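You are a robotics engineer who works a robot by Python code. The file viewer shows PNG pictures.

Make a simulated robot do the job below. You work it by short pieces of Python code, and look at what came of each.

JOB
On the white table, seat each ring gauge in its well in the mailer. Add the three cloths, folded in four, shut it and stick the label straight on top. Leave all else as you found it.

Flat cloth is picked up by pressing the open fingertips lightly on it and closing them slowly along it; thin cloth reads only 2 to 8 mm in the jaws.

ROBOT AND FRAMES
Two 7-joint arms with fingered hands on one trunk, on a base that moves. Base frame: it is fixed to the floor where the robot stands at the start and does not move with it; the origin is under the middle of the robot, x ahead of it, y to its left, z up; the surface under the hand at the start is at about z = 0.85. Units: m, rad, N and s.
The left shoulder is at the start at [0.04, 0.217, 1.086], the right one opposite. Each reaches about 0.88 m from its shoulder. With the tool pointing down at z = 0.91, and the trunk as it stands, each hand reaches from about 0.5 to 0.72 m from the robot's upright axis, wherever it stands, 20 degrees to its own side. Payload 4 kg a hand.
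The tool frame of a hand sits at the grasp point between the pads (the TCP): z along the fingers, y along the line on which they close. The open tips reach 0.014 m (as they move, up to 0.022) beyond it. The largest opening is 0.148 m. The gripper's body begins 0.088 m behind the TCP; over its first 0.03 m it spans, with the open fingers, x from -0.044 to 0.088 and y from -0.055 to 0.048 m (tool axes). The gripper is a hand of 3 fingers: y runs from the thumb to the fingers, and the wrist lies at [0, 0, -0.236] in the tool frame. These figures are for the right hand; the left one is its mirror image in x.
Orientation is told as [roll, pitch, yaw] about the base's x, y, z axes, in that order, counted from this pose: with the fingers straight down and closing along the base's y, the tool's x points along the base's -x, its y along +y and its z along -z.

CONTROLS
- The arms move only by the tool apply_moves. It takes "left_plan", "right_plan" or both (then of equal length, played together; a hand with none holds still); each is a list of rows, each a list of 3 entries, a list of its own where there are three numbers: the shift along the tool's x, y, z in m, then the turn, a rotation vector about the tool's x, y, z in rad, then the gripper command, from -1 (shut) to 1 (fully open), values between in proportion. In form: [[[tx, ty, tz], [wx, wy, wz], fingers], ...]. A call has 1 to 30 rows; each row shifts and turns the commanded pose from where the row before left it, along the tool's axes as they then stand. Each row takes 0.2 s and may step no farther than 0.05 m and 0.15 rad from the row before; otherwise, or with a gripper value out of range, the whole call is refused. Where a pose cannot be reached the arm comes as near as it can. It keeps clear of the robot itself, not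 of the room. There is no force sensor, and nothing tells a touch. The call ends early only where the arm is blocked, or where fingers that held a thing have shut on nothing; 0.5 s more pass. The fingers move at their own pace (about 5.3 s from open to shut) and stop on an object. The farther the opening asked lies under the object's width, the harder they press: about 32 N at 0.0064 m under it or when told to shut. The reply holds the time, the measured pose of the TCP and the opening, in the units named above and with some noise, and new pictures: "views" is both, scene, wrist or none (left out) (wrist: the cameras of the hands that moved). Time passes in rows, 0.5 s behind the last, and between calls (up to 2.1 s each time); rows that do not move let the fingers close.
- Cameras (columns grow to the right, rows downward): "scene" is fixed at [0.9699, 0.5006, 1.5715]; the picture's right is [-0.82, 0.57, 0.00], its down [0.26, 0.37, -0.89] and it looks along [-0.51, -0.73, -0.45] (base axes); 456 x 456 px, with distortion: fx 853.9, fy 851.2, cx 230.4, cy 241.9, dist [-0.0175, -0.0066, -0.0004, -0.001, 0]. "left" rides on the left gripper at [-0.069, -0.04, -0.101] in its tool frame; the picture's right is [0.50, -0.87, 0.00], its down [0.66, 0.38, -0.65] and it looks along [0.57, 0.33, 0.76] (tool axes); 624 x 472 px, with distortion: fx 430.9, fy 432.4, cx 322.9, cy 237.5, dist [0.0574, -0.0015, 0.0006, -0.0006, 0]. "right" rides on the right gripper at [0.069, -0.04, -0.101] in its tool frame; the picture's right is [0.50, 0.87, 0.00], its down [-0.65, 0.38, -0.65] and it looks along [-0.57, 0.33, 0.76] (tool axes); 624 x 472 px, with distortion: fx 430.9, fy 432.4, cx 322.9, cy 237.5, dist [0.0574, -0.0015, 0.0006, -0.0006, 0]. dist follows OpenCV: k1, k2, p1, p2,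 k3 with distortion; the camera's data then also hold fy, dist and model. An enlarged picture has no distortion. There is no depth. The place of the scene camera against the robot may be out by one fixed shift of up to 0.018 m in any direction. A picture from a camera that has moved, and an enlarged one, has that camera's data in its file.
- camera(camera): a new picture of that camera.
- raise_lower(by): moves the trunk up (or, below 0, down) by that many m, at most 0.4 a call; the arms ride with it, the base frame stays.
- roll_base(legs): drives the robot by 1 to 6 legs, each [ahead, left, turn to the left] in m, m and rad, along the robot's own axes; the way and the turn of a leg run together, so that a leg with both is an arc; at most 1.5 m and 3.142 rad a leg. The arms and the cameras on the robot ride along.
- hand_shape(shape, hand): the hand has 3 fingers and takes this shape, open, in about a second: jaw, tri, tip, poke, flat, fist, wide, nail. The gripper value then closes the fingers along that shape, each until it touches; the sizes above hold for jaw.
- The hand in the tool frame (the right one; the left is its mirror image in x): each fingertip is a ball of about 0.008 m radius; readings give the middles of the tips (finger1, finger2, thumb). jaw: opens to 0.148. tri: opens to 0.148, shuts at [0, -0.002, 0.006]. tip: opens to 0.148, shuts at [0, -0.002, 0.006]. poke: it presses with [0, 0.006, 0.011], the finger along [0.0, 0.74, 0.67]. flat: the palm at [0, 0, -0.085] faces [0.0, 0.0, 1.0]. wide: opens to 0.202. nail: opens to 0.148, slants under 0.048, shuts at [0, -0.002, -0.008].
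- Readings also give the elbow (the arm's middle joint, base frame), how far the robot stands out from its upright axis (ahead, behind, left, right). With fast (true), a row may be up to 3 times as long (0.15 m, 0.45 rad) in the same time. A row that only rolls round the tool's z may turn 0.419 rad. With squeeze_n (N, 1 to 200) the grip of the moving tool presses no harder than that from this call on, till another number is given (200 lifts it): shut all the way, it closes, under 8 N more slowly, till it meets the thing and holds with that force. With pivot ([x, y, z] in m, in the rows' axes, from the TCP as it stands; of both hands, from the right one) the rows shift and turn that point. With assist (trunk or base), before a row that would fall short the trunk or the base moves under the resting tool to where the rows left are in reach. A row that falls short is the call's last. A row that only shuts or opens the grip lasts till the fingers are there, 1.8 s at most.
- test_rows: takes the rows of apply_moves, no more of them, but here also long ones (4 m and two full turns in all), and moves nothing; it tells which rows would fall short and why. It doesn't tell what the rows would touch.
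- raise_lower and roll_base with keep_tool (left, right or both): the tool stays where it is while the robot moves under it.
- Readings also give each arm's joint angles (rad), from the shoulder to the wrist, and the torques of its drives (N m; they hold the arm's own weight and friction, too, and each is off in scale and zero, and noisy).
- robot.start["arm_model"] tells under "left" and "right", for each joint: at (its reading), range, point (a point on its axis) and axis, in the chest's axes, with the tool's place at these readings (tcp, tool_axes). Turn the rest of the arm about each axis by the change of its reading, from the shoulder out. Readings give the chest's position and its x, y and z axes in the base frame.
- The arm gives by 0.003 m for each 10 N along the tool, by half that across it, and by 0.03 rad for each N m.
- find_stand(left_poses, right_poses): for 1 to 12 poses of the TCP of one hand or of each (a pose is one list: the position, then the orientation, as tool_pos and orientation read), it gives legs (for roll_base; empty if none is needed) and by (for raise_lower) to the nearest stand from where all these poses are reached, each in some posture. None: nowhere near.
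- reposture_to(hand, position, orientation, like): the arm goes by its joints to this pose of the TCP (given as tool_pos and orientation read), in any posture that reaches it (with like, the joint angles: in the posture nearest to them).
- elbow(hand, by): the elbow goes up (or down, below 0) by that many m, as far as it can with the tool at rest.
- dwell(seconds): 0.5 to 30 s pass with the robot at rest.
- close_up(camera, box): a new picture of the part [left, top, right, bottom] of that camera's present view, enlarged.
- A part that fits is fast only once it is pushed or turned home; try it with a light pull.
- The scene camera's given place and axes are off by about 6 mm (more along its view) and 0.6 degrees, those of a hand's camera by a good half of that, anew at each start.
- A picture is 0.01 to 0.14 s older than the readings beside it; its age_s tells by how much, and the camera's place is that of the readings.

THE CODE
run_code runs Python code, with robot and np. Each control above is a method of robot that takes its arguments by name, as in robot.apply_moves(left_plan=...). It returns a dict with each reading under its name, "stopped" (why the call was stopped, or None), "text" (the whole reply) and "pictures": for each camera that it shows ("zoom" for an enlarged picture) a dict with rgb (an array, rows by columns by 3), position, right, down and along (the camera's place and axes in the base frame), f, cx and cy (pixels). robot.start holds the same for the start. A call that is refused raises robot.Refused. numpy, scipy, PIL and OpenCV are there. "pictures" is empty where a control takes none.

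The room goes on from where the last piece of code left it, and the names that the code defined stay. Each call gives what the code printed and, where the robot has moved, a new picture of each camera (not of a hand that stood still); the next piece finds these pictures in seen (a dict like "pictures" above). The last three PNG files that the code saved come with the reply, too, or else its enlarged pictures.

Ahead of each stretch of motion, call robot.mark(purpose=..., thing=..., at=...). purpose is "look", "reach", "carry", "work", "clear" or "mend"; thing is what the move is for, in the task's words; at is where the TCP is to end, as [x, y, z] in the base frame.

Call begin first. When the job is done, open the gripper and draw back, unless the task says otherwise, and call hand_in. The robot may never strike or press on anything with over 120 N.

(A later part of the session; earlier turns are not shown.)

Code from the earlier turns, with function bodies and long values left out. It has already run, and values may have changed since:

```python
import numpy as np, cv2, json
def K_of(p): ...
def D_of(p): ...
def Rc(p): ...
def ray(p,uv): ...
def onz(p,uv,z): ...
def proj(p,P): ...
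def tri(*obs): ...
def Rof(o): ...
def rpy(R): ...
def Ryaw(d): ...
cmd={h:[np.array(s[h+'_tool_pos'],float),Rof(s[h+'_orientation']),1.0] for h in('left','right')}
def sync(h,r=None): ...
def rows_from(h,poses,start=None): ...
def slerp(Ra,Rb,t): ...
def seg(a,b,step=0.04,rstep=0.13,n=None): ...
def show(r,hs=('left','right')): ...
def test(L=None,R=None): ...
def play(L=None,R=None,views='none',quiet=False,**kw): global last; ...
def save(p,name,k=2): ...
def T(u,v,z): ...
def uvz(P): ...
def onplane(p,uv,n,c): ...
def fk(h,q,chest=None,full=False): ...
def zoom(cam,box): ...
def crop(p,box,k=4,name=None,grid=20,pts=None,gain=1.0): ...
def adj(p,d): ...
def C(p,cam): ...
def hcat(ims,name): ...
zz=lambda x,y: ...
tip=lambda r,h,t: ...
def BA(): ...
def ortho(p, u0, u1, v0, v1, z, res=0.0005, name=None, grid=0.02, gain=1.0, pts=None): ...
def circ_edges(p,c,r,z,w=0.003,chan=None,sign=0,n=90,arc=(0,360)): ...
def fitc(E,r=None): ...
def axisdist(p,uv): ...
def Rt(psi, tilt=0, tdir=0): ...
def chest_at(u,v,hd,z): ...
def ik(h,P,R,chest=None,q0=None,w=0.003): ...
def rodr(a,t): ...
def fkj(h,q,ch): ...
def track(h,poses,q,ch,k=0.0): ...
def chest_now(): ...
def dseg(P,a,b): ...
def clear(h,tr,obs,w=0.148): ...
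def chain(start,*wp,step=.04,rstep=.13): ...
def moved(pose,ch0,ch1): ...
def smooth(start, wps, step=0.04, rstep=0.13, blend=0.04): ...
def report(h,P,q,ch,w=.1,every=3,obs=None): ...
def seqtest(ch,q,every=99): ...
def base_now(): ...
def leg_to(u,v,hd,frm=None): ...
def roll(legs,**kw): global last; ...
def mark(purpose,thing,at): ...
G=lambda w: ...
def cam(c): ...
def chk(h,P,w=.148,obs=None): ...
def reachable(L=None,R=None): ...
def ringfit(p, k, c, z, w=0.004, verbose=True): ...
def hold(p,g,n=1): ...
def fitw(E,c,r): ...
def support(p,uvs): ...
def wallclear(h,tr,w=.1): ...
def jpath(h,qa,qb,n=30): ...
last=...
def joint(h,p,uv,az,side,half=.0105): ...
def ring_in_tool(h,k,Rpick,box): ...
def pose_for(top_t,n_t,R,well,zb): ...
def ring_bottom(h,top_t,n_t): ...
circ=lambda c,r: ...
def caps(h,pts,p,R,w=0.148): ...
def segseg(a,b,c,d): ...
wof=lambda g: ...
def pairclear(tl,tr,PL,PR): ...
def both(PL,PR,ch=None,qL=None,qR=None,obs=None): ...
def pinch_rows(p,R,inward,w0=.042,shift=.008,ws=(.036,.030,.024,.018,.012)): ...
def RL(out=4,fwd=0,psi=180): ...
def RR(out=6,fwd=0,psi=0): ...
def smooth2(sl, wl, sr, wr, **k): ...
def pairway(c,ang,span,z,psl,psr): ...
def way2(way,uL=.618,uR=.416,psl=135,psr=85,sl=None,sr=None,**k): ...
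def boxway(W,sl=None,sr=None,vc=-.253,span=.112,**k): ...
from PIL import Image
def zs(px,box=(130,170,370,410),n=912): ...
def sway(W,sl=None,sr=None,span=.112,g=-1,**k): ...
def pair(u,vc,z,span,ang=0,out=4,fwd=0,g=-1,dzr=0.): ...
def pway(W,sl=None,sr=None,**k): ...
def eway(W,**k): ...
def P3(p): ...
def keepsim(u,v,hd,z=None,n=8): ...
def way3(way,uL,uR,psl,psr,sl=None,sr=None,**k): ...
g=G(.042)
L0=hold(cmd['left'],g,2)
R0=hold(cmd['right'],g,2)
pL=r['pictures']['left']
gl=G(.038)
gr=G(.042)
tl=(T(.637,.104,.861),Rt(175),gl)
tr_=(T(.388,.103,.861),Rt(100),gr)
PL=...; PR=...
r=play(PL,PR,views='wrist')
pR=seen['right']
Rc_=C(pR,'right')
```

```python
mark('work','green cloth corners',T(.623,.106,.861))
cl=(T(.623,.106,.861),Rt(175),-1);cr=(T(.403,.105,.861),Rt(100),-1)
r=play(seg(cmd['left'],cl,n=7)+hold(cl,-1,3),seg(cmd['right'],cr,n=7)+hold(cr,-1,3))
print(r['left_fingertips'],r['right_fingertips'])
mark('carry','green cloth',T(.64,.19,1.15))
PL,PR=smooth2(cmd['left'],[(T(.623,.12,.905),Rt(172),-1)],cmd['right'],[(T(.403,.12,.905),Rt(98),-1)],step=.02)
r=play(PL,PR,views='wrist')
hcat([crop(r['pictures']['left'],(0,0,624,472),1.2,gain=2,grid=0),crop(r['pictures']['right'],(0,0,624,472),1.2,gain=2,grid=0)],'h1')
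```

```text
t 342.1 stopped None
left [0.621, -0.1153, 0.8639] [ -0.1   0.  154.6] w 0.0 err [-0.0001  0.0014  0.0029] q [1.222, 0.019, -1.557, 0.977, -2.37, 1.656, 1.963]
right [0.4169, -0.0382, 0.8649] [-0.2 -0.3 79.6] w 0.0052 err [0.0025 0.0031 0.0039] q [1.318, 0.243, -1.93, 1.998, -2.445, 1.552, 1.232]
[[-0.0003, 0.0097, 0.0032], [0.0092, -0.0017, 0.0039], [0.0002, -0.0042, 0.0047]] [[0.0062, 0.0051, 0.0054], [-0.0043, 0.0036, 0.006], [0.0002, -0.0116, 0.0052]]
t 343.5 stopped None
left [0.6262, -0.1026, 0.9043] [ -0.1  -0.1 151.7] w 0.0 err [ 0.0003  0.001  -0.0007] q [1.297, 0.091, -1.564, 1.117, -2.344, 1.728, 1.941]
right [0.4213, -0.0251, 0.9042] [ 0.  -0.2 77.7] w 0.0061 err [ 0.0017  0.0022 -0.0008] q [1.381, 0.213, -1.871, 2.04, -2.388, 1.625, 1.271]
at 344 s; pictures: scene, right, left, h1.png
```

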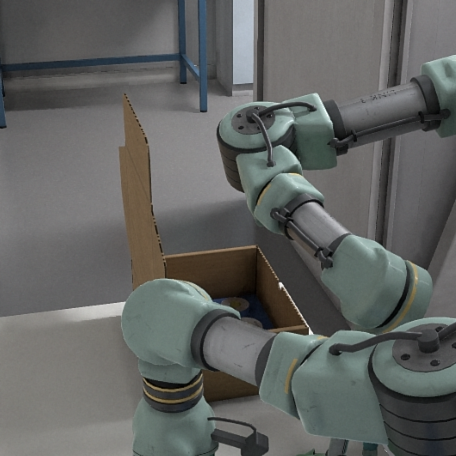

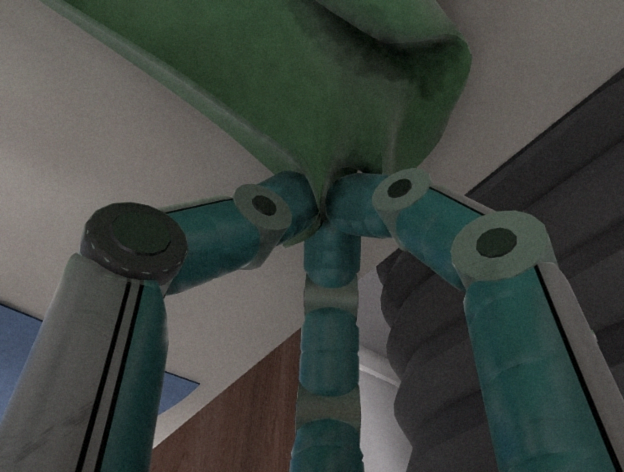

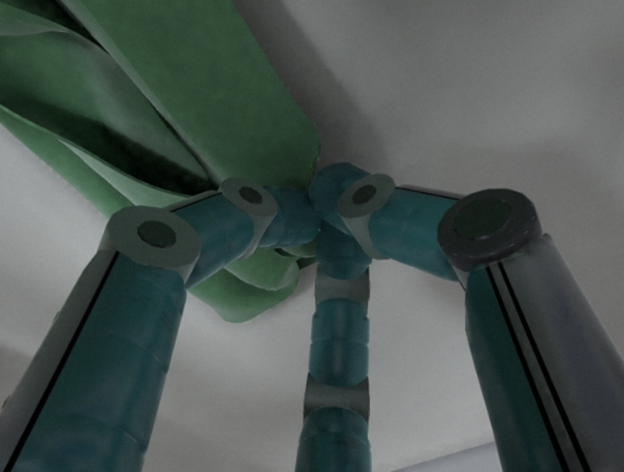

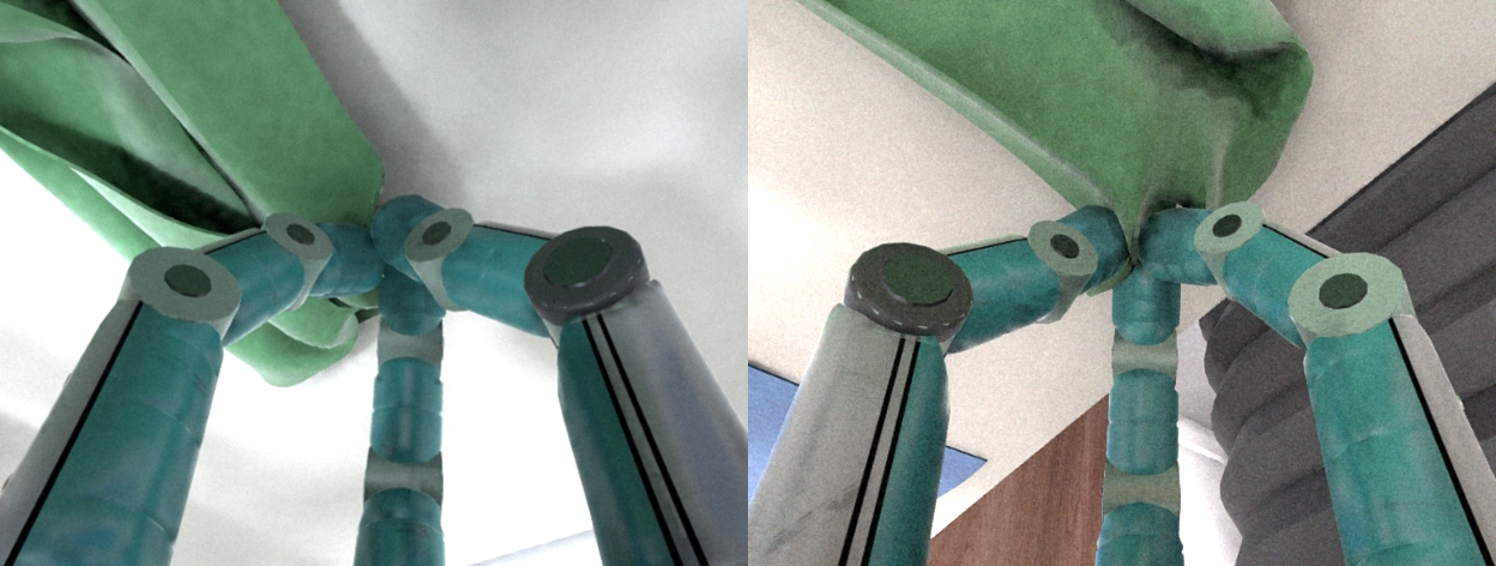

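```python
PL,PR=smooth2(cmd['left'],[(T(.625,.13,.96),Rt(168),-1),(T(.64,.19,1.15),Rt(160),-1)],cmd['right'],[(T(.41,.13,.96),Rt(96),-1),(T(.425,.19,1.15),Rt(95),-1)],step=.025)
both(PL,PR)
r=play(PL,PR)
```

```text
left rows 12 err 0.0 box (0.124, 'palm', 0) wall (0.222, 'wrist', 11) q [ 1.76  0.24 -1.57  1.2  -2.12  2.06  1.49] elb [0.46 0.4  1.35]
right rows 12 err 0.0 box (0.062, 'elbow', 2) wall (0.375, 'elbow', 5) q [ 1.82  0.07 -1.51  1.86 -1.93  1.91  1.09] elb [ 0.46 -0.09  1.38]
pair (0.082, 'fore1', 'wrist', 11)
t 346.8 stopped None
left [0.6678, -0.0418, 1.1492] [  0.1   0.  139.9] w 0.0 err [ 0.0016  0.002  -0.0008] q [1.765, 0.258, -1.58, 1.23, -2.101, 2.053, 1.51]
right [0.4668, 0.033, 1.1492] [ 0.1  0.  74.8] w 0.0061 err [ 0.0023  0.0022 -0.0008] q [1.822, 0.056, -1.511, 1.852, -1.929, 1.913, 1.1]
at 347 s; pictures: scene, right, left
```

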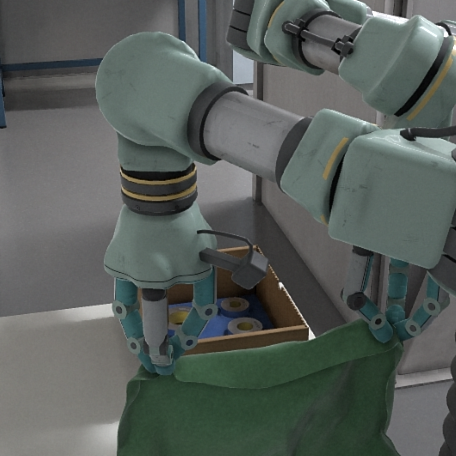

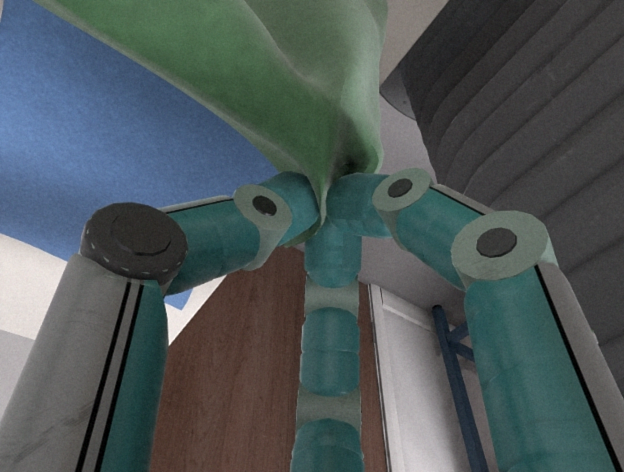

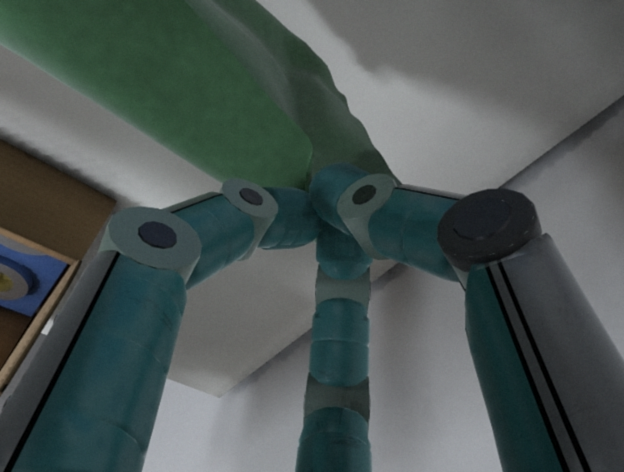

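```python
mark('work','green cloth',T(.64,.14,.87))
PL,PR=way3([(.225,1.135,0),(.215,1.10,0),(.14,1.06,3),(.06,1.0,7),(.05,.96,7),(.085,.925,4),(.125,.915,2)],.64,.425,160,95,step=.025,blend=.015)
both(PL,PR);ok=reachable(PL,PR);print(ok)
if ok:
    r=play(PL,PR,views='wrist')
    pL=r['pictures']['left'];pR=r['pictures']['right']
    hcat([ortho(C(pL,'left'),.32,.74,-.04,.32,.852,res=.0006,gain=1.7),ortho(C(pR,'right'),.32,.74,-.04,.32,.852,res=.0006,gain=1.7)],'o1')
```

```text
left rows 19 err 0.0 box (0.063, 'palm', 13) wall (0.222, 'wrist', 0) q [ 1.33  0.08 -1.59  1.06 -2.29  1.67  1.71] elb [0.46 0.34 1.2 ]
right rows 19 err 0.0 box (0.066, 'elbow', 18) wall (0.377, 'elbow', 6) q [ 1.4   0.23 -1.83  1.98 -2.34  1.64  1.23] elb [ 0.46 -0.14  1.22]
pair (0.079, 'fore1', 'wrist', 2)
True
t 352.7 stopped None
left [0.6442, -0.1033, 0.9141] [  0.4   1.9 139.7] w 0.0 err [ 0.0006  0.0015 -0.0009] q [1.328, 0.101, -1.583, 1.094, -2.293, 1.672, 1.724]
right [0.4434, -0.0282, 0.9159] [ 0.1  0.1 74.8] w 0.0061 err [ 0.0014  0.002  -0.0011] q [1.4, 0.211, -1.831, 1.976, -2.342, 1.642, 1.237]
at 353 s; pictures: scene, right, left, o1.png
```

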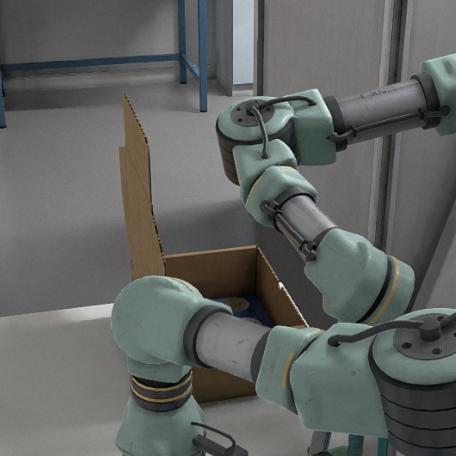

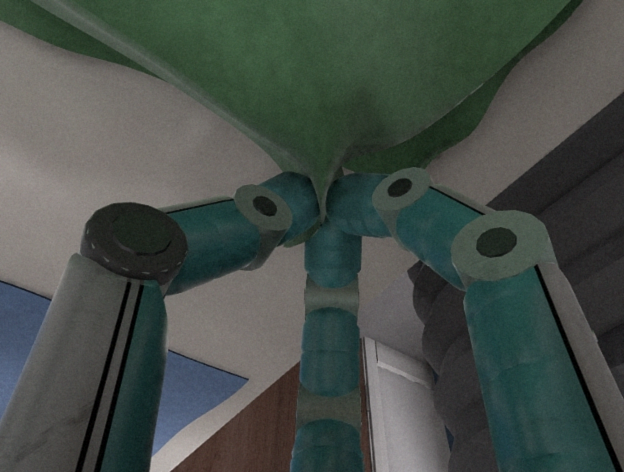

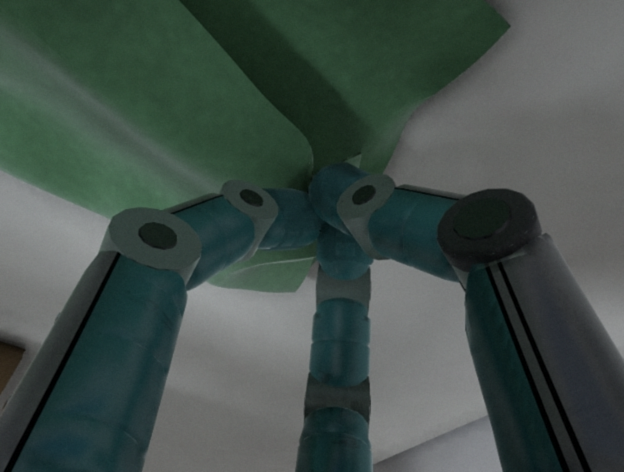

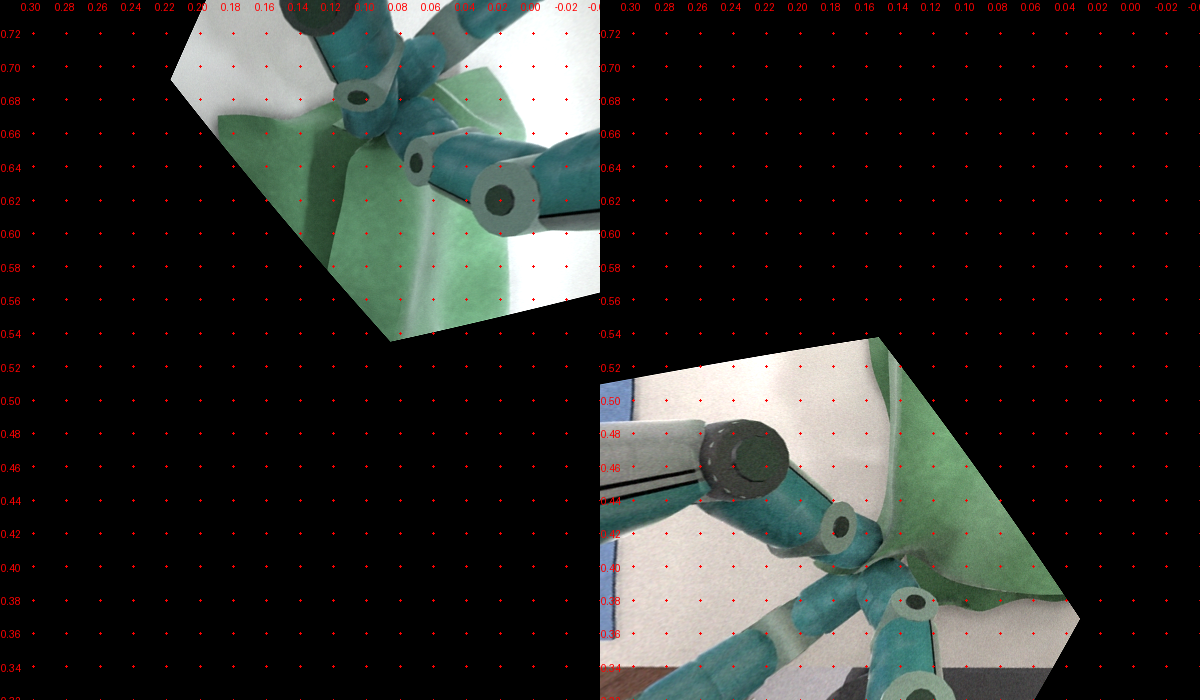

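```python
zr=zoom('right',[200,90,520,330]);Image.fromarray(np.clip(zr['rgb']*2.4,0,255).astype(np.uint8)).resize((1200,900)).save('z1.png')
Image.fromarray(np.clip(pR['rgb']*2.4,0,255).astype(np.uint8)).resize((1248,944)).save('r0.png')
Rc_=C(pR,'right')
print(proj(Rc_,np.array([T(.378,v,.852) for v in (.10,.12,.14,.16,.18)])).round(0))
```

```text
[[451. 139.]
 [417. 172.]
 [388. 202.]
 [361. 228.]
 [337. 253.]]
at 353 s; pictures: z1.png, r0.png
```

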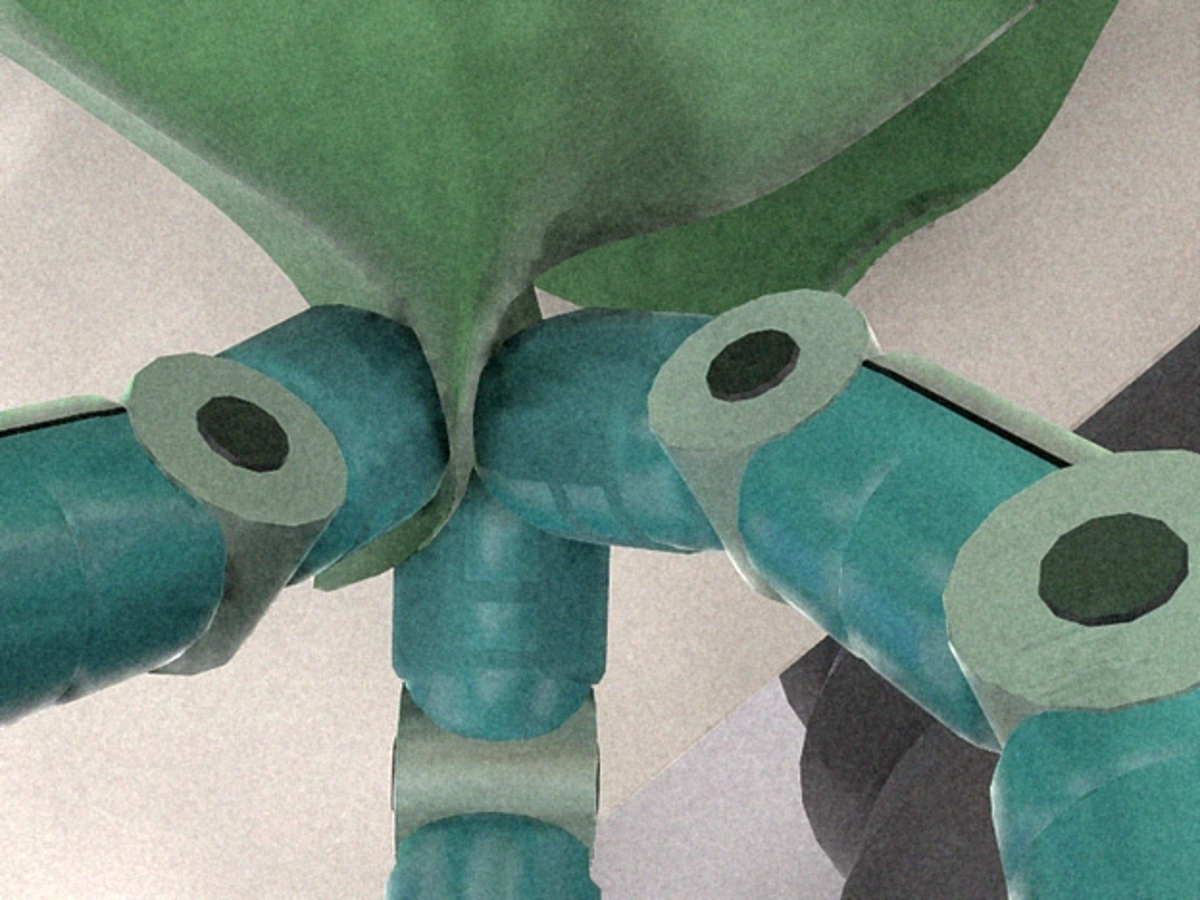

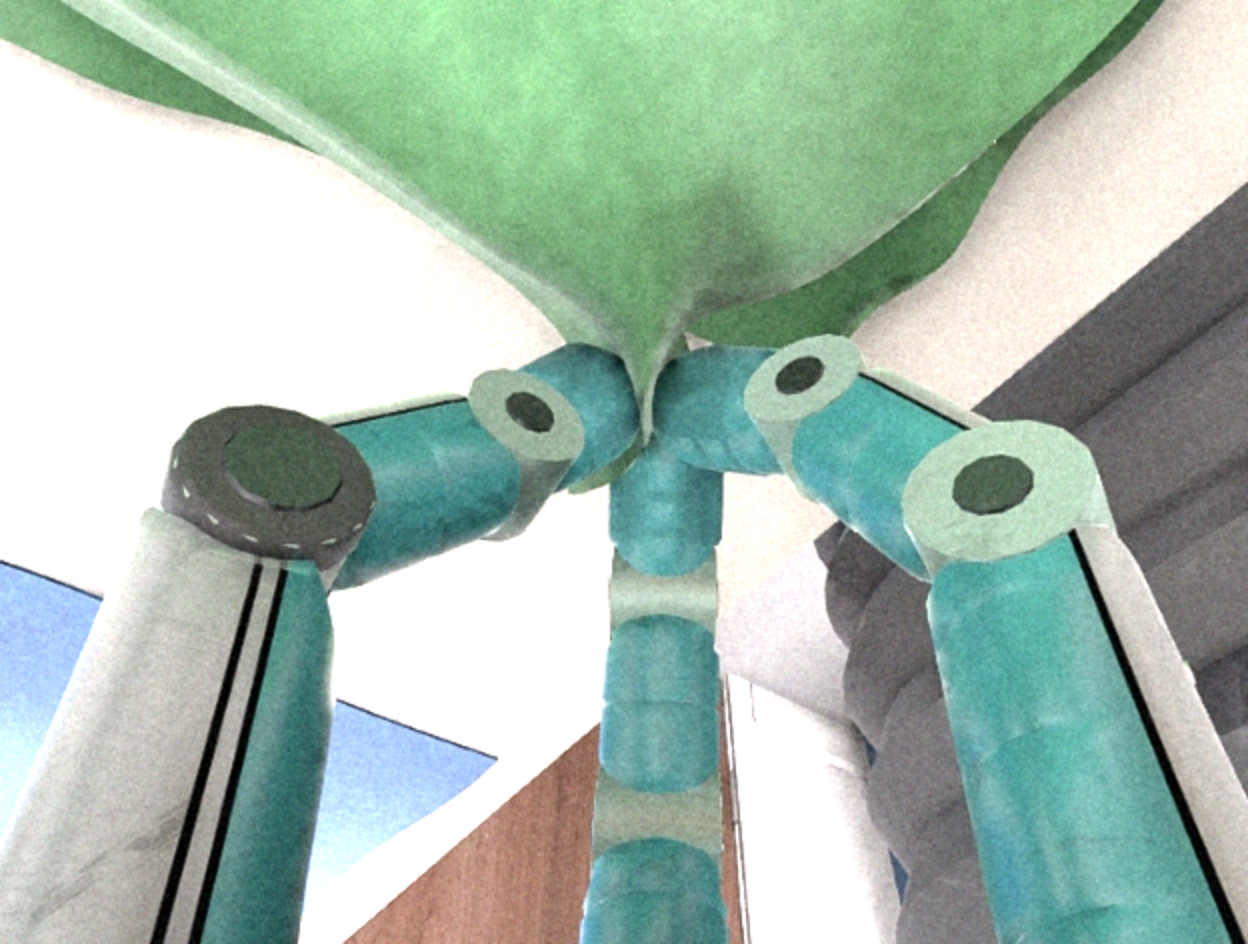

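```python
PL,PR=smooth2(cmd['left'],[(T(.631,.172,.897),Rt(170),-1),(T(.632,.153,.868),Rt(171),-1)],cmd['right'],[(T(.42,.126,.898),Rt(104),-1),(T(.421,.106,.868),Rt(106),-1)],step=.02,blend=.006)
r=play(PL,PR,views='wrist')
hcat([crop(r['pictures']['left'],(0,0,624,472),1,gain=2,grid=0),crop(r['pictures']['right'],(0,0,624,472),1,gain=2,grid=0)],'h1')
g=G(.044)
mark('clear','green cloth',T(.45,.16,.98))
L0=hold(cmd['left'],g,2);R0=hold(cmd['right'],g,2)
PL,PR=smooth2(cmd['left'],[(T(.632,.153,.92),Rt(168),g),(T(.57,.20,.99),Rt(135),g)],cmd['right'],[(T(.421,.106,.92),Rt(100),g),(T(.425,.03,.99),Rt(40),g)],step=.035,rstep=.14)
both(PL,PR)
r=play(L0+PL,R0+PR,views='wrist')
pL=r['pictures']['left'];pR=r['pictures']['right']
hcat([ortho(C(pL,'left'),.32,.74,-.06,.30,.854,res=.0006,gain=1.5),ortho(C(pR,'right'),.32,.74,-.06,.30,.854,res=.0006,gain=1.5)],'o1')
```

```text
t 354.7 stopped None
left [0.6461, -0.0742, 0.8676] [  0.1  -0.2 150.6] w 0.0 err [ 0.0003  0.0016 -0.0004] q [1.243, 0.136, -1.576, 1.065, -2.327, 1.641, 1.873]
right [0.4334, -0.0444, 0.868] [-0.1  0.2 85.7] w 0.0064 err [0.0018 0.0022 0.    ] q [1.34, 0.239, -1.927, 1.953, -2.402, 1.536, 1.084]
left rows 11 err 0.0 box (0.15, 'wrist', 0) wall (0.222, 'prox', 0) q [ 1.49  0.39 -1.64  1.62 -2.21  1.78  1.47] elb [0.45 0.45 1.25]
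right rows 11 err 0.0001 box (0.069, 'elbow', 1) wall (0.388, 'elbow', 1) q [ 1.41  0.52 -1.61  2.22 -2.36  1.89  1.96] elb [ 0.43 -0.25  1.23]
pair (0.081, 'prox', 'prox', 2)
t 358.6 stopped None
left [0.604, -0.0084, 0.9889] [  0.1   0.1 114.6] w 0.0435 err [ 0.      0.0018 -0.0011] q [1.491, 0.401, -1.642, 1.642, -2.206, 1.772, 1.478]
right [0.4107, -0.1179, 0.9893] [ 0.1 -0.3 19.6] w 0.0441 err [ 0.0017  0.0014 -0.0007] q [1.407, 0.517, -1.595, 2.225, -2.372, 1.909, 1.972]
at 359 s; pictures: scene, right, left, h1.png, o1.png
```

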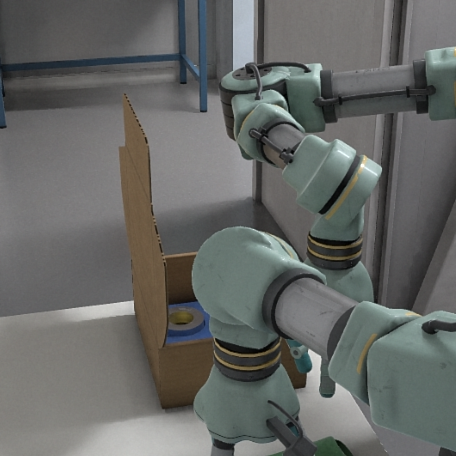

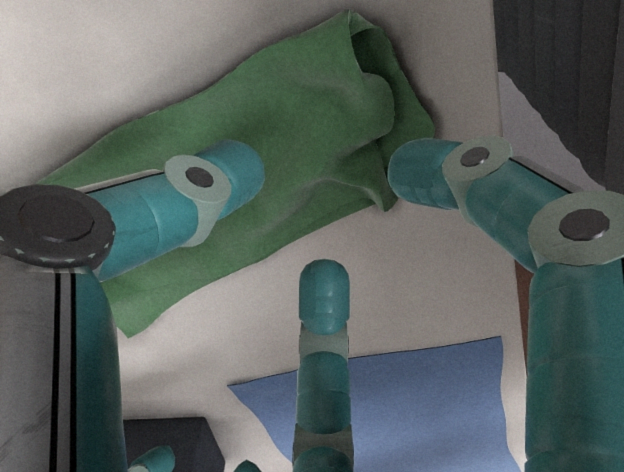

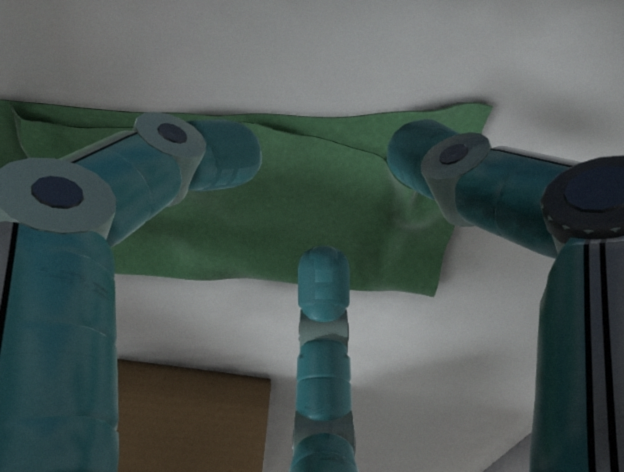

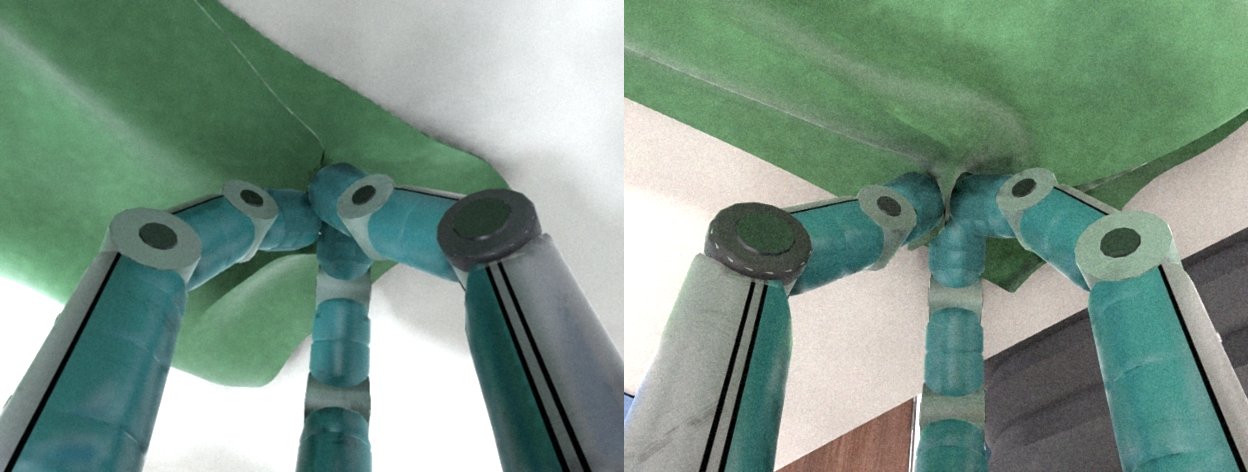

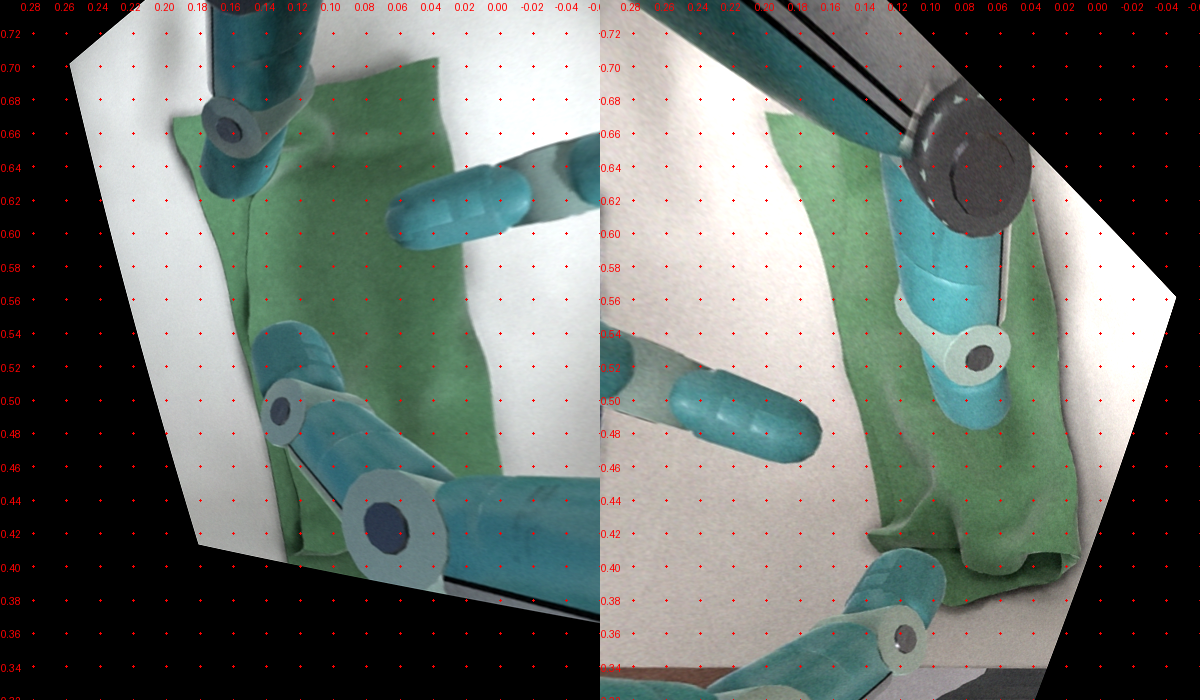

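```python
g=G(.04)
mark('reach','green cloth corner',T(.66,.13,.865))
PL=smooth(cmd['left'],[(T(.66,.15,.935),Rt(135),g)],step=.035)
r=play(PL,None,views='wrist')
pL=r['pictures']['left'];pR=cam('right')
hcat([ortho(C(pL,'left'),.56,.74,.02,.22,.854,res=.0003,gain=1.8,grid=.01)],'o1')
zr=zoom('right',[290,0,470,230]);Image.fromarray(np.clip(zr['rgb']*2.0,0,255).astype(np.uint8)).resize((810,1035)).save('z1.png')
```

```text
t 360.2 stopped None
left [0.6712, -0.087, 0.9345] [  0.1   0.1 114.6] w 0.0386 err [ 0.0002  0.0013 -0.0005] q [1.408, 0.105, -1.662, 0.997, -2.152, 1.663, 1.185]
at 360 s; pictures: scene, left, o1.png, z1.png
```

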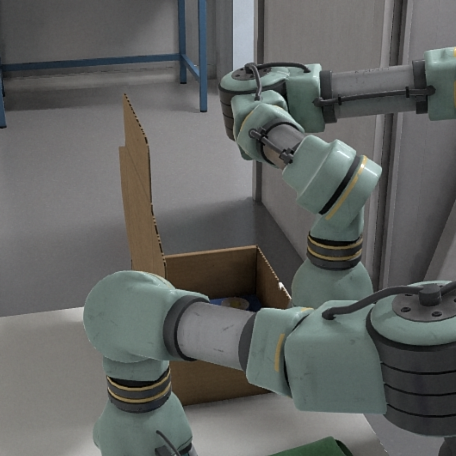

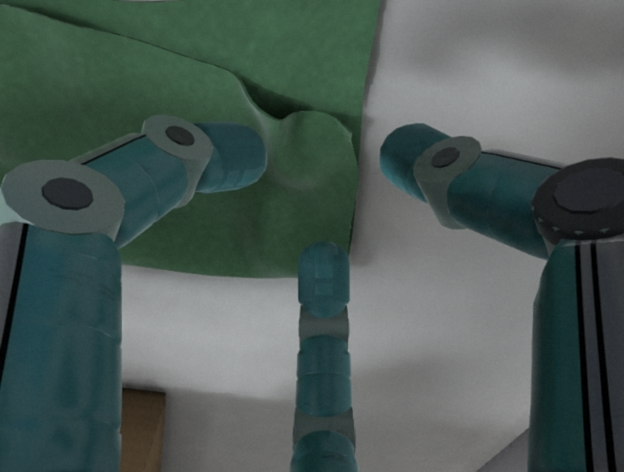

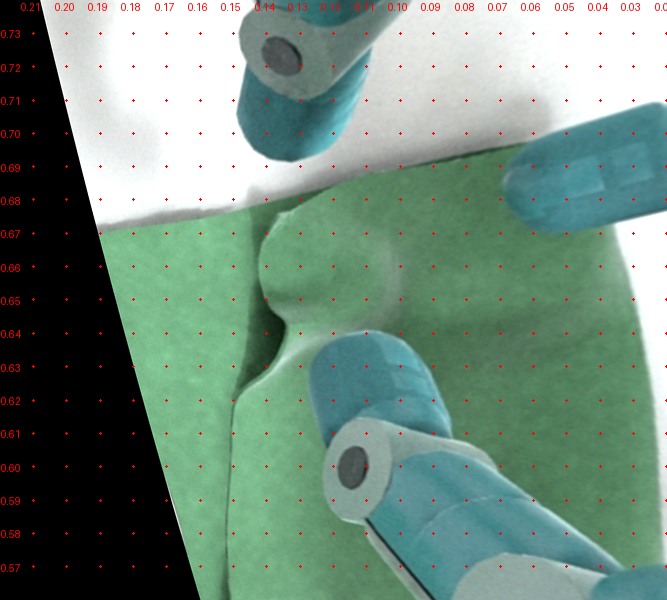

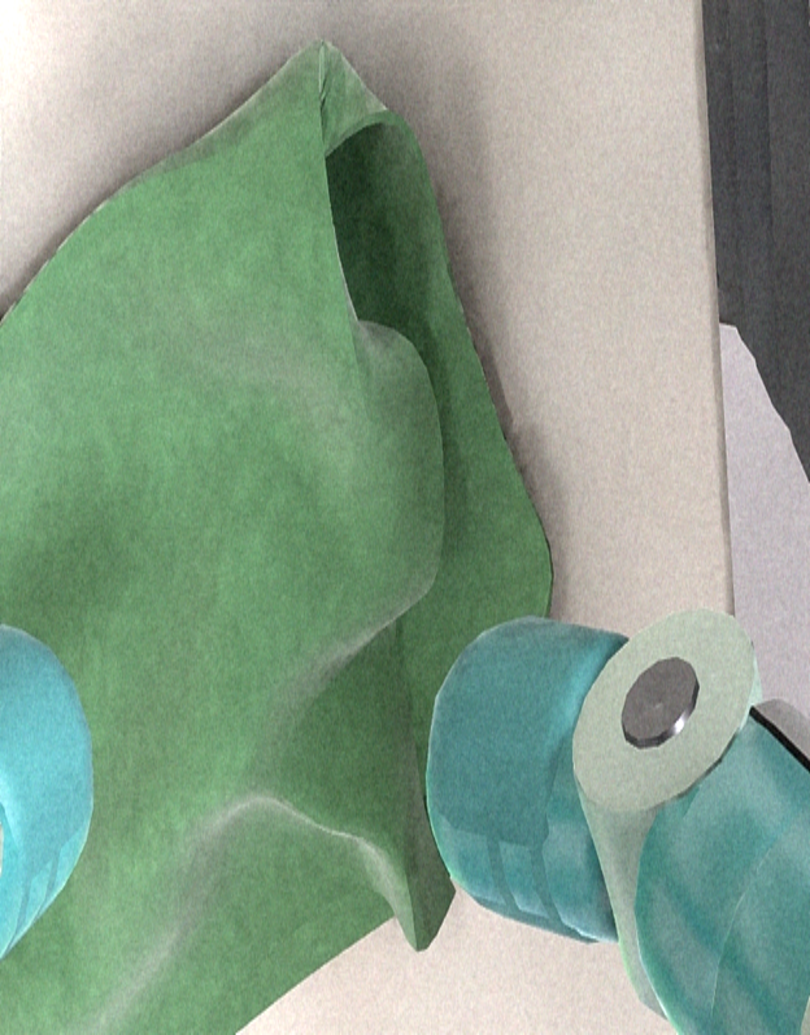

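```python
g=G(.04)
tl=(T(.654,.119,.863),Rt(135),g)
PL=smooth(cmd['left'],[(T(.654,.119,.895),Rt(135),g),tl],step=.025,blend=.015)
r=play(PL+hold(tl,-1,3),None)
mark('work','green cloth corner',T(.648,.162,.868))
PL=smooth(cmd['left'],[(T(.653,.128,.882),Rt(135),-1),(T(.649,.155,.882),Rt(135),-1),(T(.648,.162,.869),Rt(135),-1)],step=.018,blend=.008)
r=play(PL,None,views='wrist')
Image.fromarray(np.clip(r['pictures']['left']['rgb']*2.0,0,255).astype(np.uint8)).save('l0.png')
mark('reach','green cloth',T(.42,.12,.862))
g=G(.046)
PL=hold(cmd['left'],g,2)+smooth(cmd['left'],[(T(.648,.162,.92),Rt(135),g),(T(.60,.20,.975),Rt(125),g)],step=.035)
r=play(PL,None,views='wrist')
pL=r['pictures']['left'];pR=cam('right')
hcat([ortho(C(pL,'left'),.32,.74,-.06,.30,.854,res=.0006,gain=1.5),ortho(C(pR,'right'),.32,.74,-.06,.30,.854,res=.0006,gain=1.5)],'o1')
```

```text
t 363.8 stopped None
left [0.6562, -0.115, 0.8659] [  0.    0.3 114.6] w 0.0072 err [0.0015 0.0003 0.0029] q [1.285, -0.026, -1.67, 0.782, -2.169, 1.545, 1.169]
t 365.3 stopped None
left [0.6645, -0.0721, 0.8681] [  0.1   0.1 114.6] w 0.007 err [ 0.0005  0.0008 -0.0009] q [1.297, 0.119, -1.677, 0.979, -2.182, 1.548, 1.222]
t 367.9 stopped None
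left [0.6322, -0.0191, 0.9743] [ -0.2   0.3 104.5] w 0.0455 err [ 0.0001  0.0015 -0.0007] q [1.475, 0.358, -1.662, 1.492, -2.187, 1.724, 1.222]
at 368 s; pictures: scene, left, l0.png, o1.png
```

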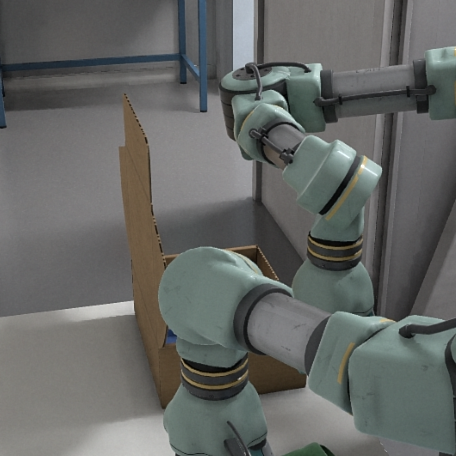

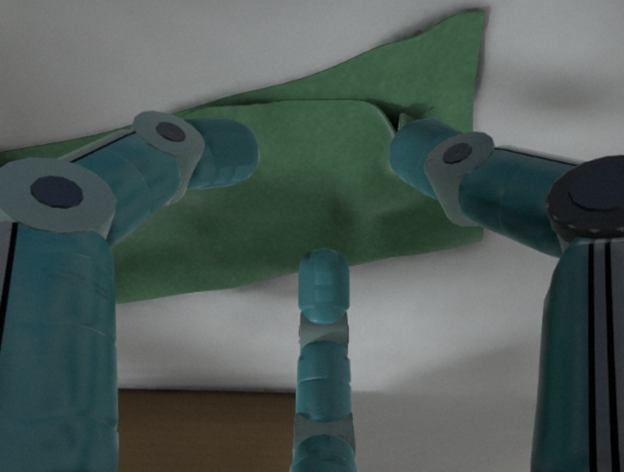

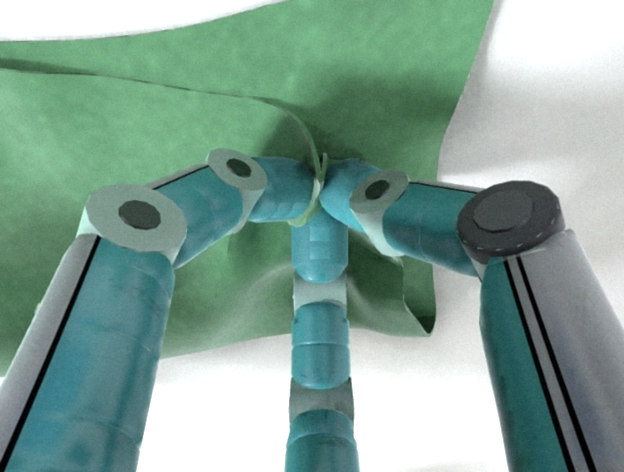

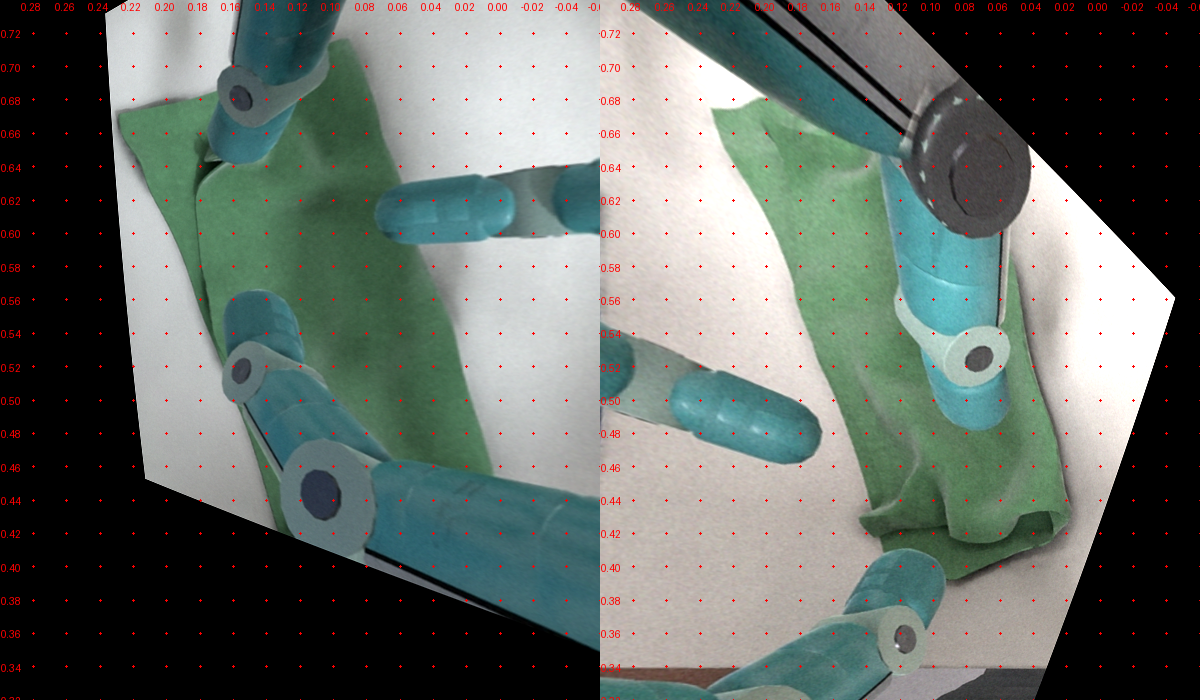

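```python
g=G(.044)
PL,PR=smooth2(cmd['left'],[(T(.48,.17,.965),Rt(122,4,285),g),(T(.412,.128,.935),Rt(120,7,285),g)],cmd['right'],[(T(.432,.02,.96),Rt(28,4,105),g),(T(.438,.02,.935),Rt(15,7,105),g)],step=.035)
both(PL,PR);ok=reachable(PL,PR)
if ok:
    r=play(PL,PR,views='wrist')
    pL=r['pictures']['left'];pR=r['pictures']['right']
    hcat([ortho(C(pL,'left'),.36,.52,-.01,.16,.854,res=.00025,gain=1.8,grid=.01),ortho(C(pR,'right'),.36,.52,-.01,.16,.854,res=.00025,gain=1.8,grid=.01)],'o1')
```

```text
left rows 7 err 0.0 box (0.174, 'prox', 1) wall (0.273, 'prox', 0) q [ 1.29  0.33 -1.68  2.12 -2.49  1.72  1.81] elb [0.44 0.43 1.19]
right rows 7 err 0.0 box (0.075, 'prox', 6) wall (0.413, 'fore1', 0) q [ 1.18  0.63 -1.5   2.13 -2.44  1.79  2.24] elb [ 0.39 -0.28  1.17]
pair (0.022, 'prox', 'prox', 4)
t 370.4 stopped None
left [0.4312, -0.0213, 0.9343] [ 1.9  6.8 99.8] w 0.0444 err [ 0.0004  0.0016 -0.0007] q [1.29, 0.344, -1.679, 2.145, -2.498, 1.731, 1.812]
right [0.4192, -0.1318, 0.9338] [ 7.   0.  -5.4] w 0.0441 err [ 0.0015  0.0014 -0.0012] q [1.178, 0.616, -1.496, 2.136, -2.452, 1.805, 2.248]
at 370 s; pictures: scene, right, left, o1.png
```

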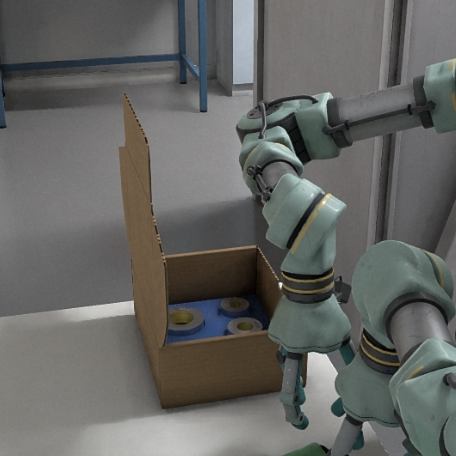

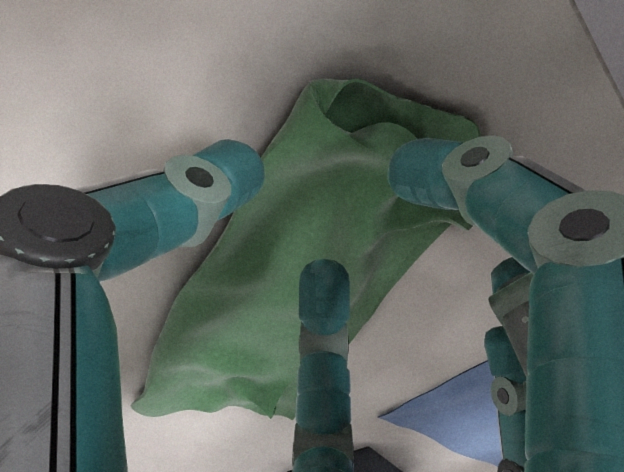

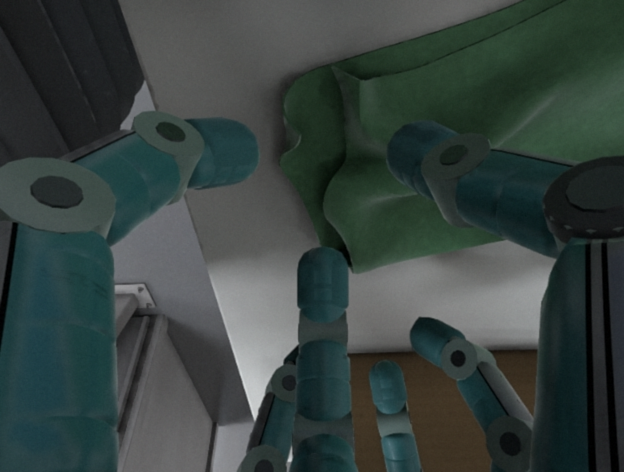

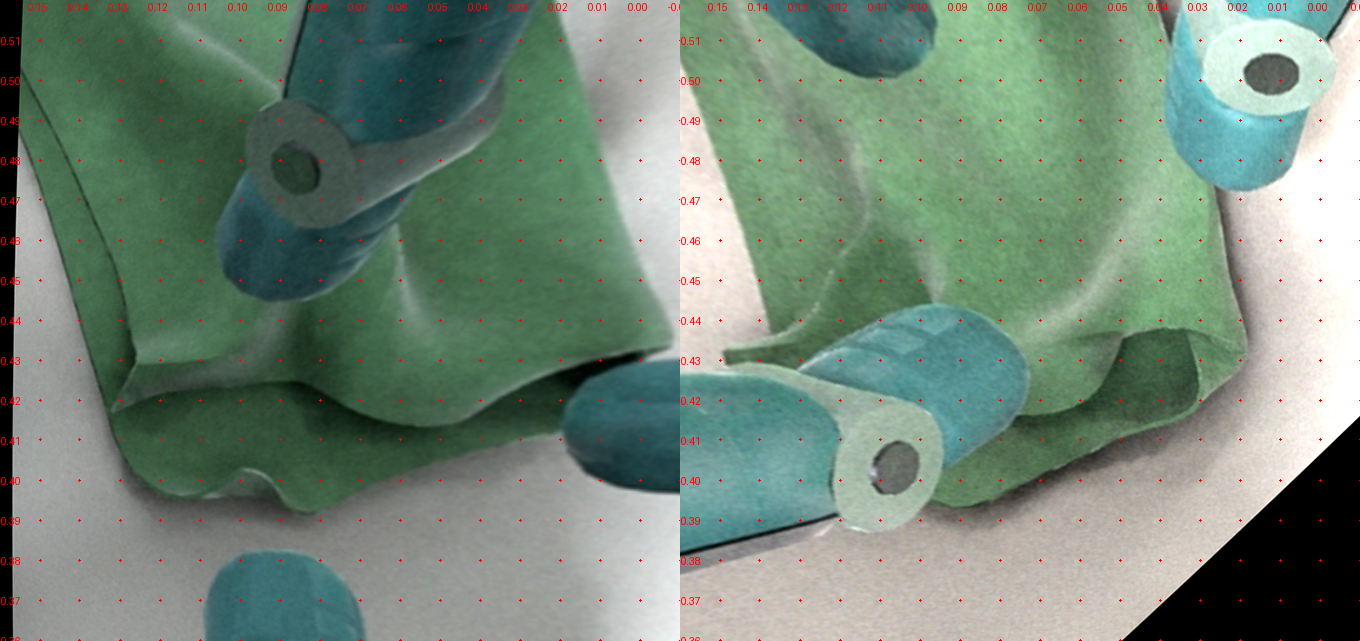

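```python
ch,qL,qR=keepsim(-.05,-.15,0)
gl=G(.038);gr=G(.04)
tl=(T(.42,.105,.861),Rt(200,2,287),gl);tr_=(T(.452,.021,.8635),Rt(17,11,107),gr)
PL,PR=smooth2(cmd['left'],[(T(.42,.112,.91),tl[1],gl),tl],cmd['right'],[(T(.452,.018,.91),tr_[1],gr),tr_],step=.025,blend=.015)
t=both(PL,PR,ch,qL,qR)
```

```text
[(0.0, 0.0, 0.031), (0.0, 0.0, 0.031), (0.0, 0.0, 0.031), (0.0, 0.0, 0.031), (0.0, 0.0, 0.031), (0.0, 0.0, 0.031), (0.0, 0.0, 0.031), (0.0, 0.0, 0.031)]
[ 1.36  0.97 -1.68  1.87 -2.14  1.46  1.02] [ 1.26 -0.2  -1.48  1.05 -2.37  1.74  2.02]
left rows 15 err 0.0 box (0.176, 'prox', 14) wall (0.42, 'prox', 12) q [ 1.11  0.82 -1.52  1.73 -2.38  1.57  2.4 ] elb [0.24 0.31 1.17]
right rows 15 err 0.0001 box (0.042, 'cam', 14) wall (0.397, 'wrist', 14) q [ 1.13 -0.24 -1.46  0.83 -2.35  1.56  1.86] elb [ 0.31 -0.25  1.14]
pair (0.016, 'palm', 'palm', 14)
at 370 s; pictures: none, as the robot has not moved
```

```python
mark('reach','green cloth',tl[0])
r=roll([leg_to(-.05,-.15,0)],keep_tool='both')
PL,PR=smooth2(cmd['left'],[(T(.42,.112,.90),tl[1],gl)],cmd['right'],[(T(.452,.016,.905),tr_[1],gr)],step=.025,rstep=.145)
t=both(PL,PR);ok=reachable(PL,PR)
if ok:
    r=play(PL,PR,views='wrist')
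    pL=r['pictures']['left'];pR=r['pictures']['right']
    hcat([ortho(C(pL,'left'),.36,.52,-.01,.16,.853,res=.00025,gain=1.8,grid=.01),ortho(C(pR,'right'),.36,.52,-.01,.16,.86,res=.00025,gain=1.8,grid=.01)],'o1')
```

```text
t 377.1 stopped None base [-0.053  -0.1457  0.    ] hd 0.08730822151056918 [-0.1003, -0.1183, -0.353] chest [-0.0485 -0.1453  1.2859]
left [0.4073 0.1326 0.9336] [  2.0054   6.8755 119.9947]
right [0.4338 0.0246 0.9335] [ 6.8755  0.1146 14.9142]
left rows 11 err 0.0001 box (0.183, 'prox', 10) wall (0.42, 'prox', 10) q [ 1.19  0.84 -1.51  1.77 -2.35  1.65  2.37] elb [0.23 0.32 1.19]
right rows 11 err 0.0001 box (0.057, 'cam', 10) wall (0.397, 'wrist', 10) q [ 1.21 -0.18 -1.44  0.95 -2.33  1.64  1.88] elb [ 0.32 -0.26  1.16]
pair (0.025, 'prox', 'prox', 5)
Traceback (most recent call last):
  File "code144", line 6, in <module>
    r=play(PL,PR,views='wrist')
  File "code3", line 46, in play
    r=robot.apply_moves(**a);last=r
Refused: row 5 steps farther than a row can; nothing moved
at 377 s; pictures: scene, right, left
```

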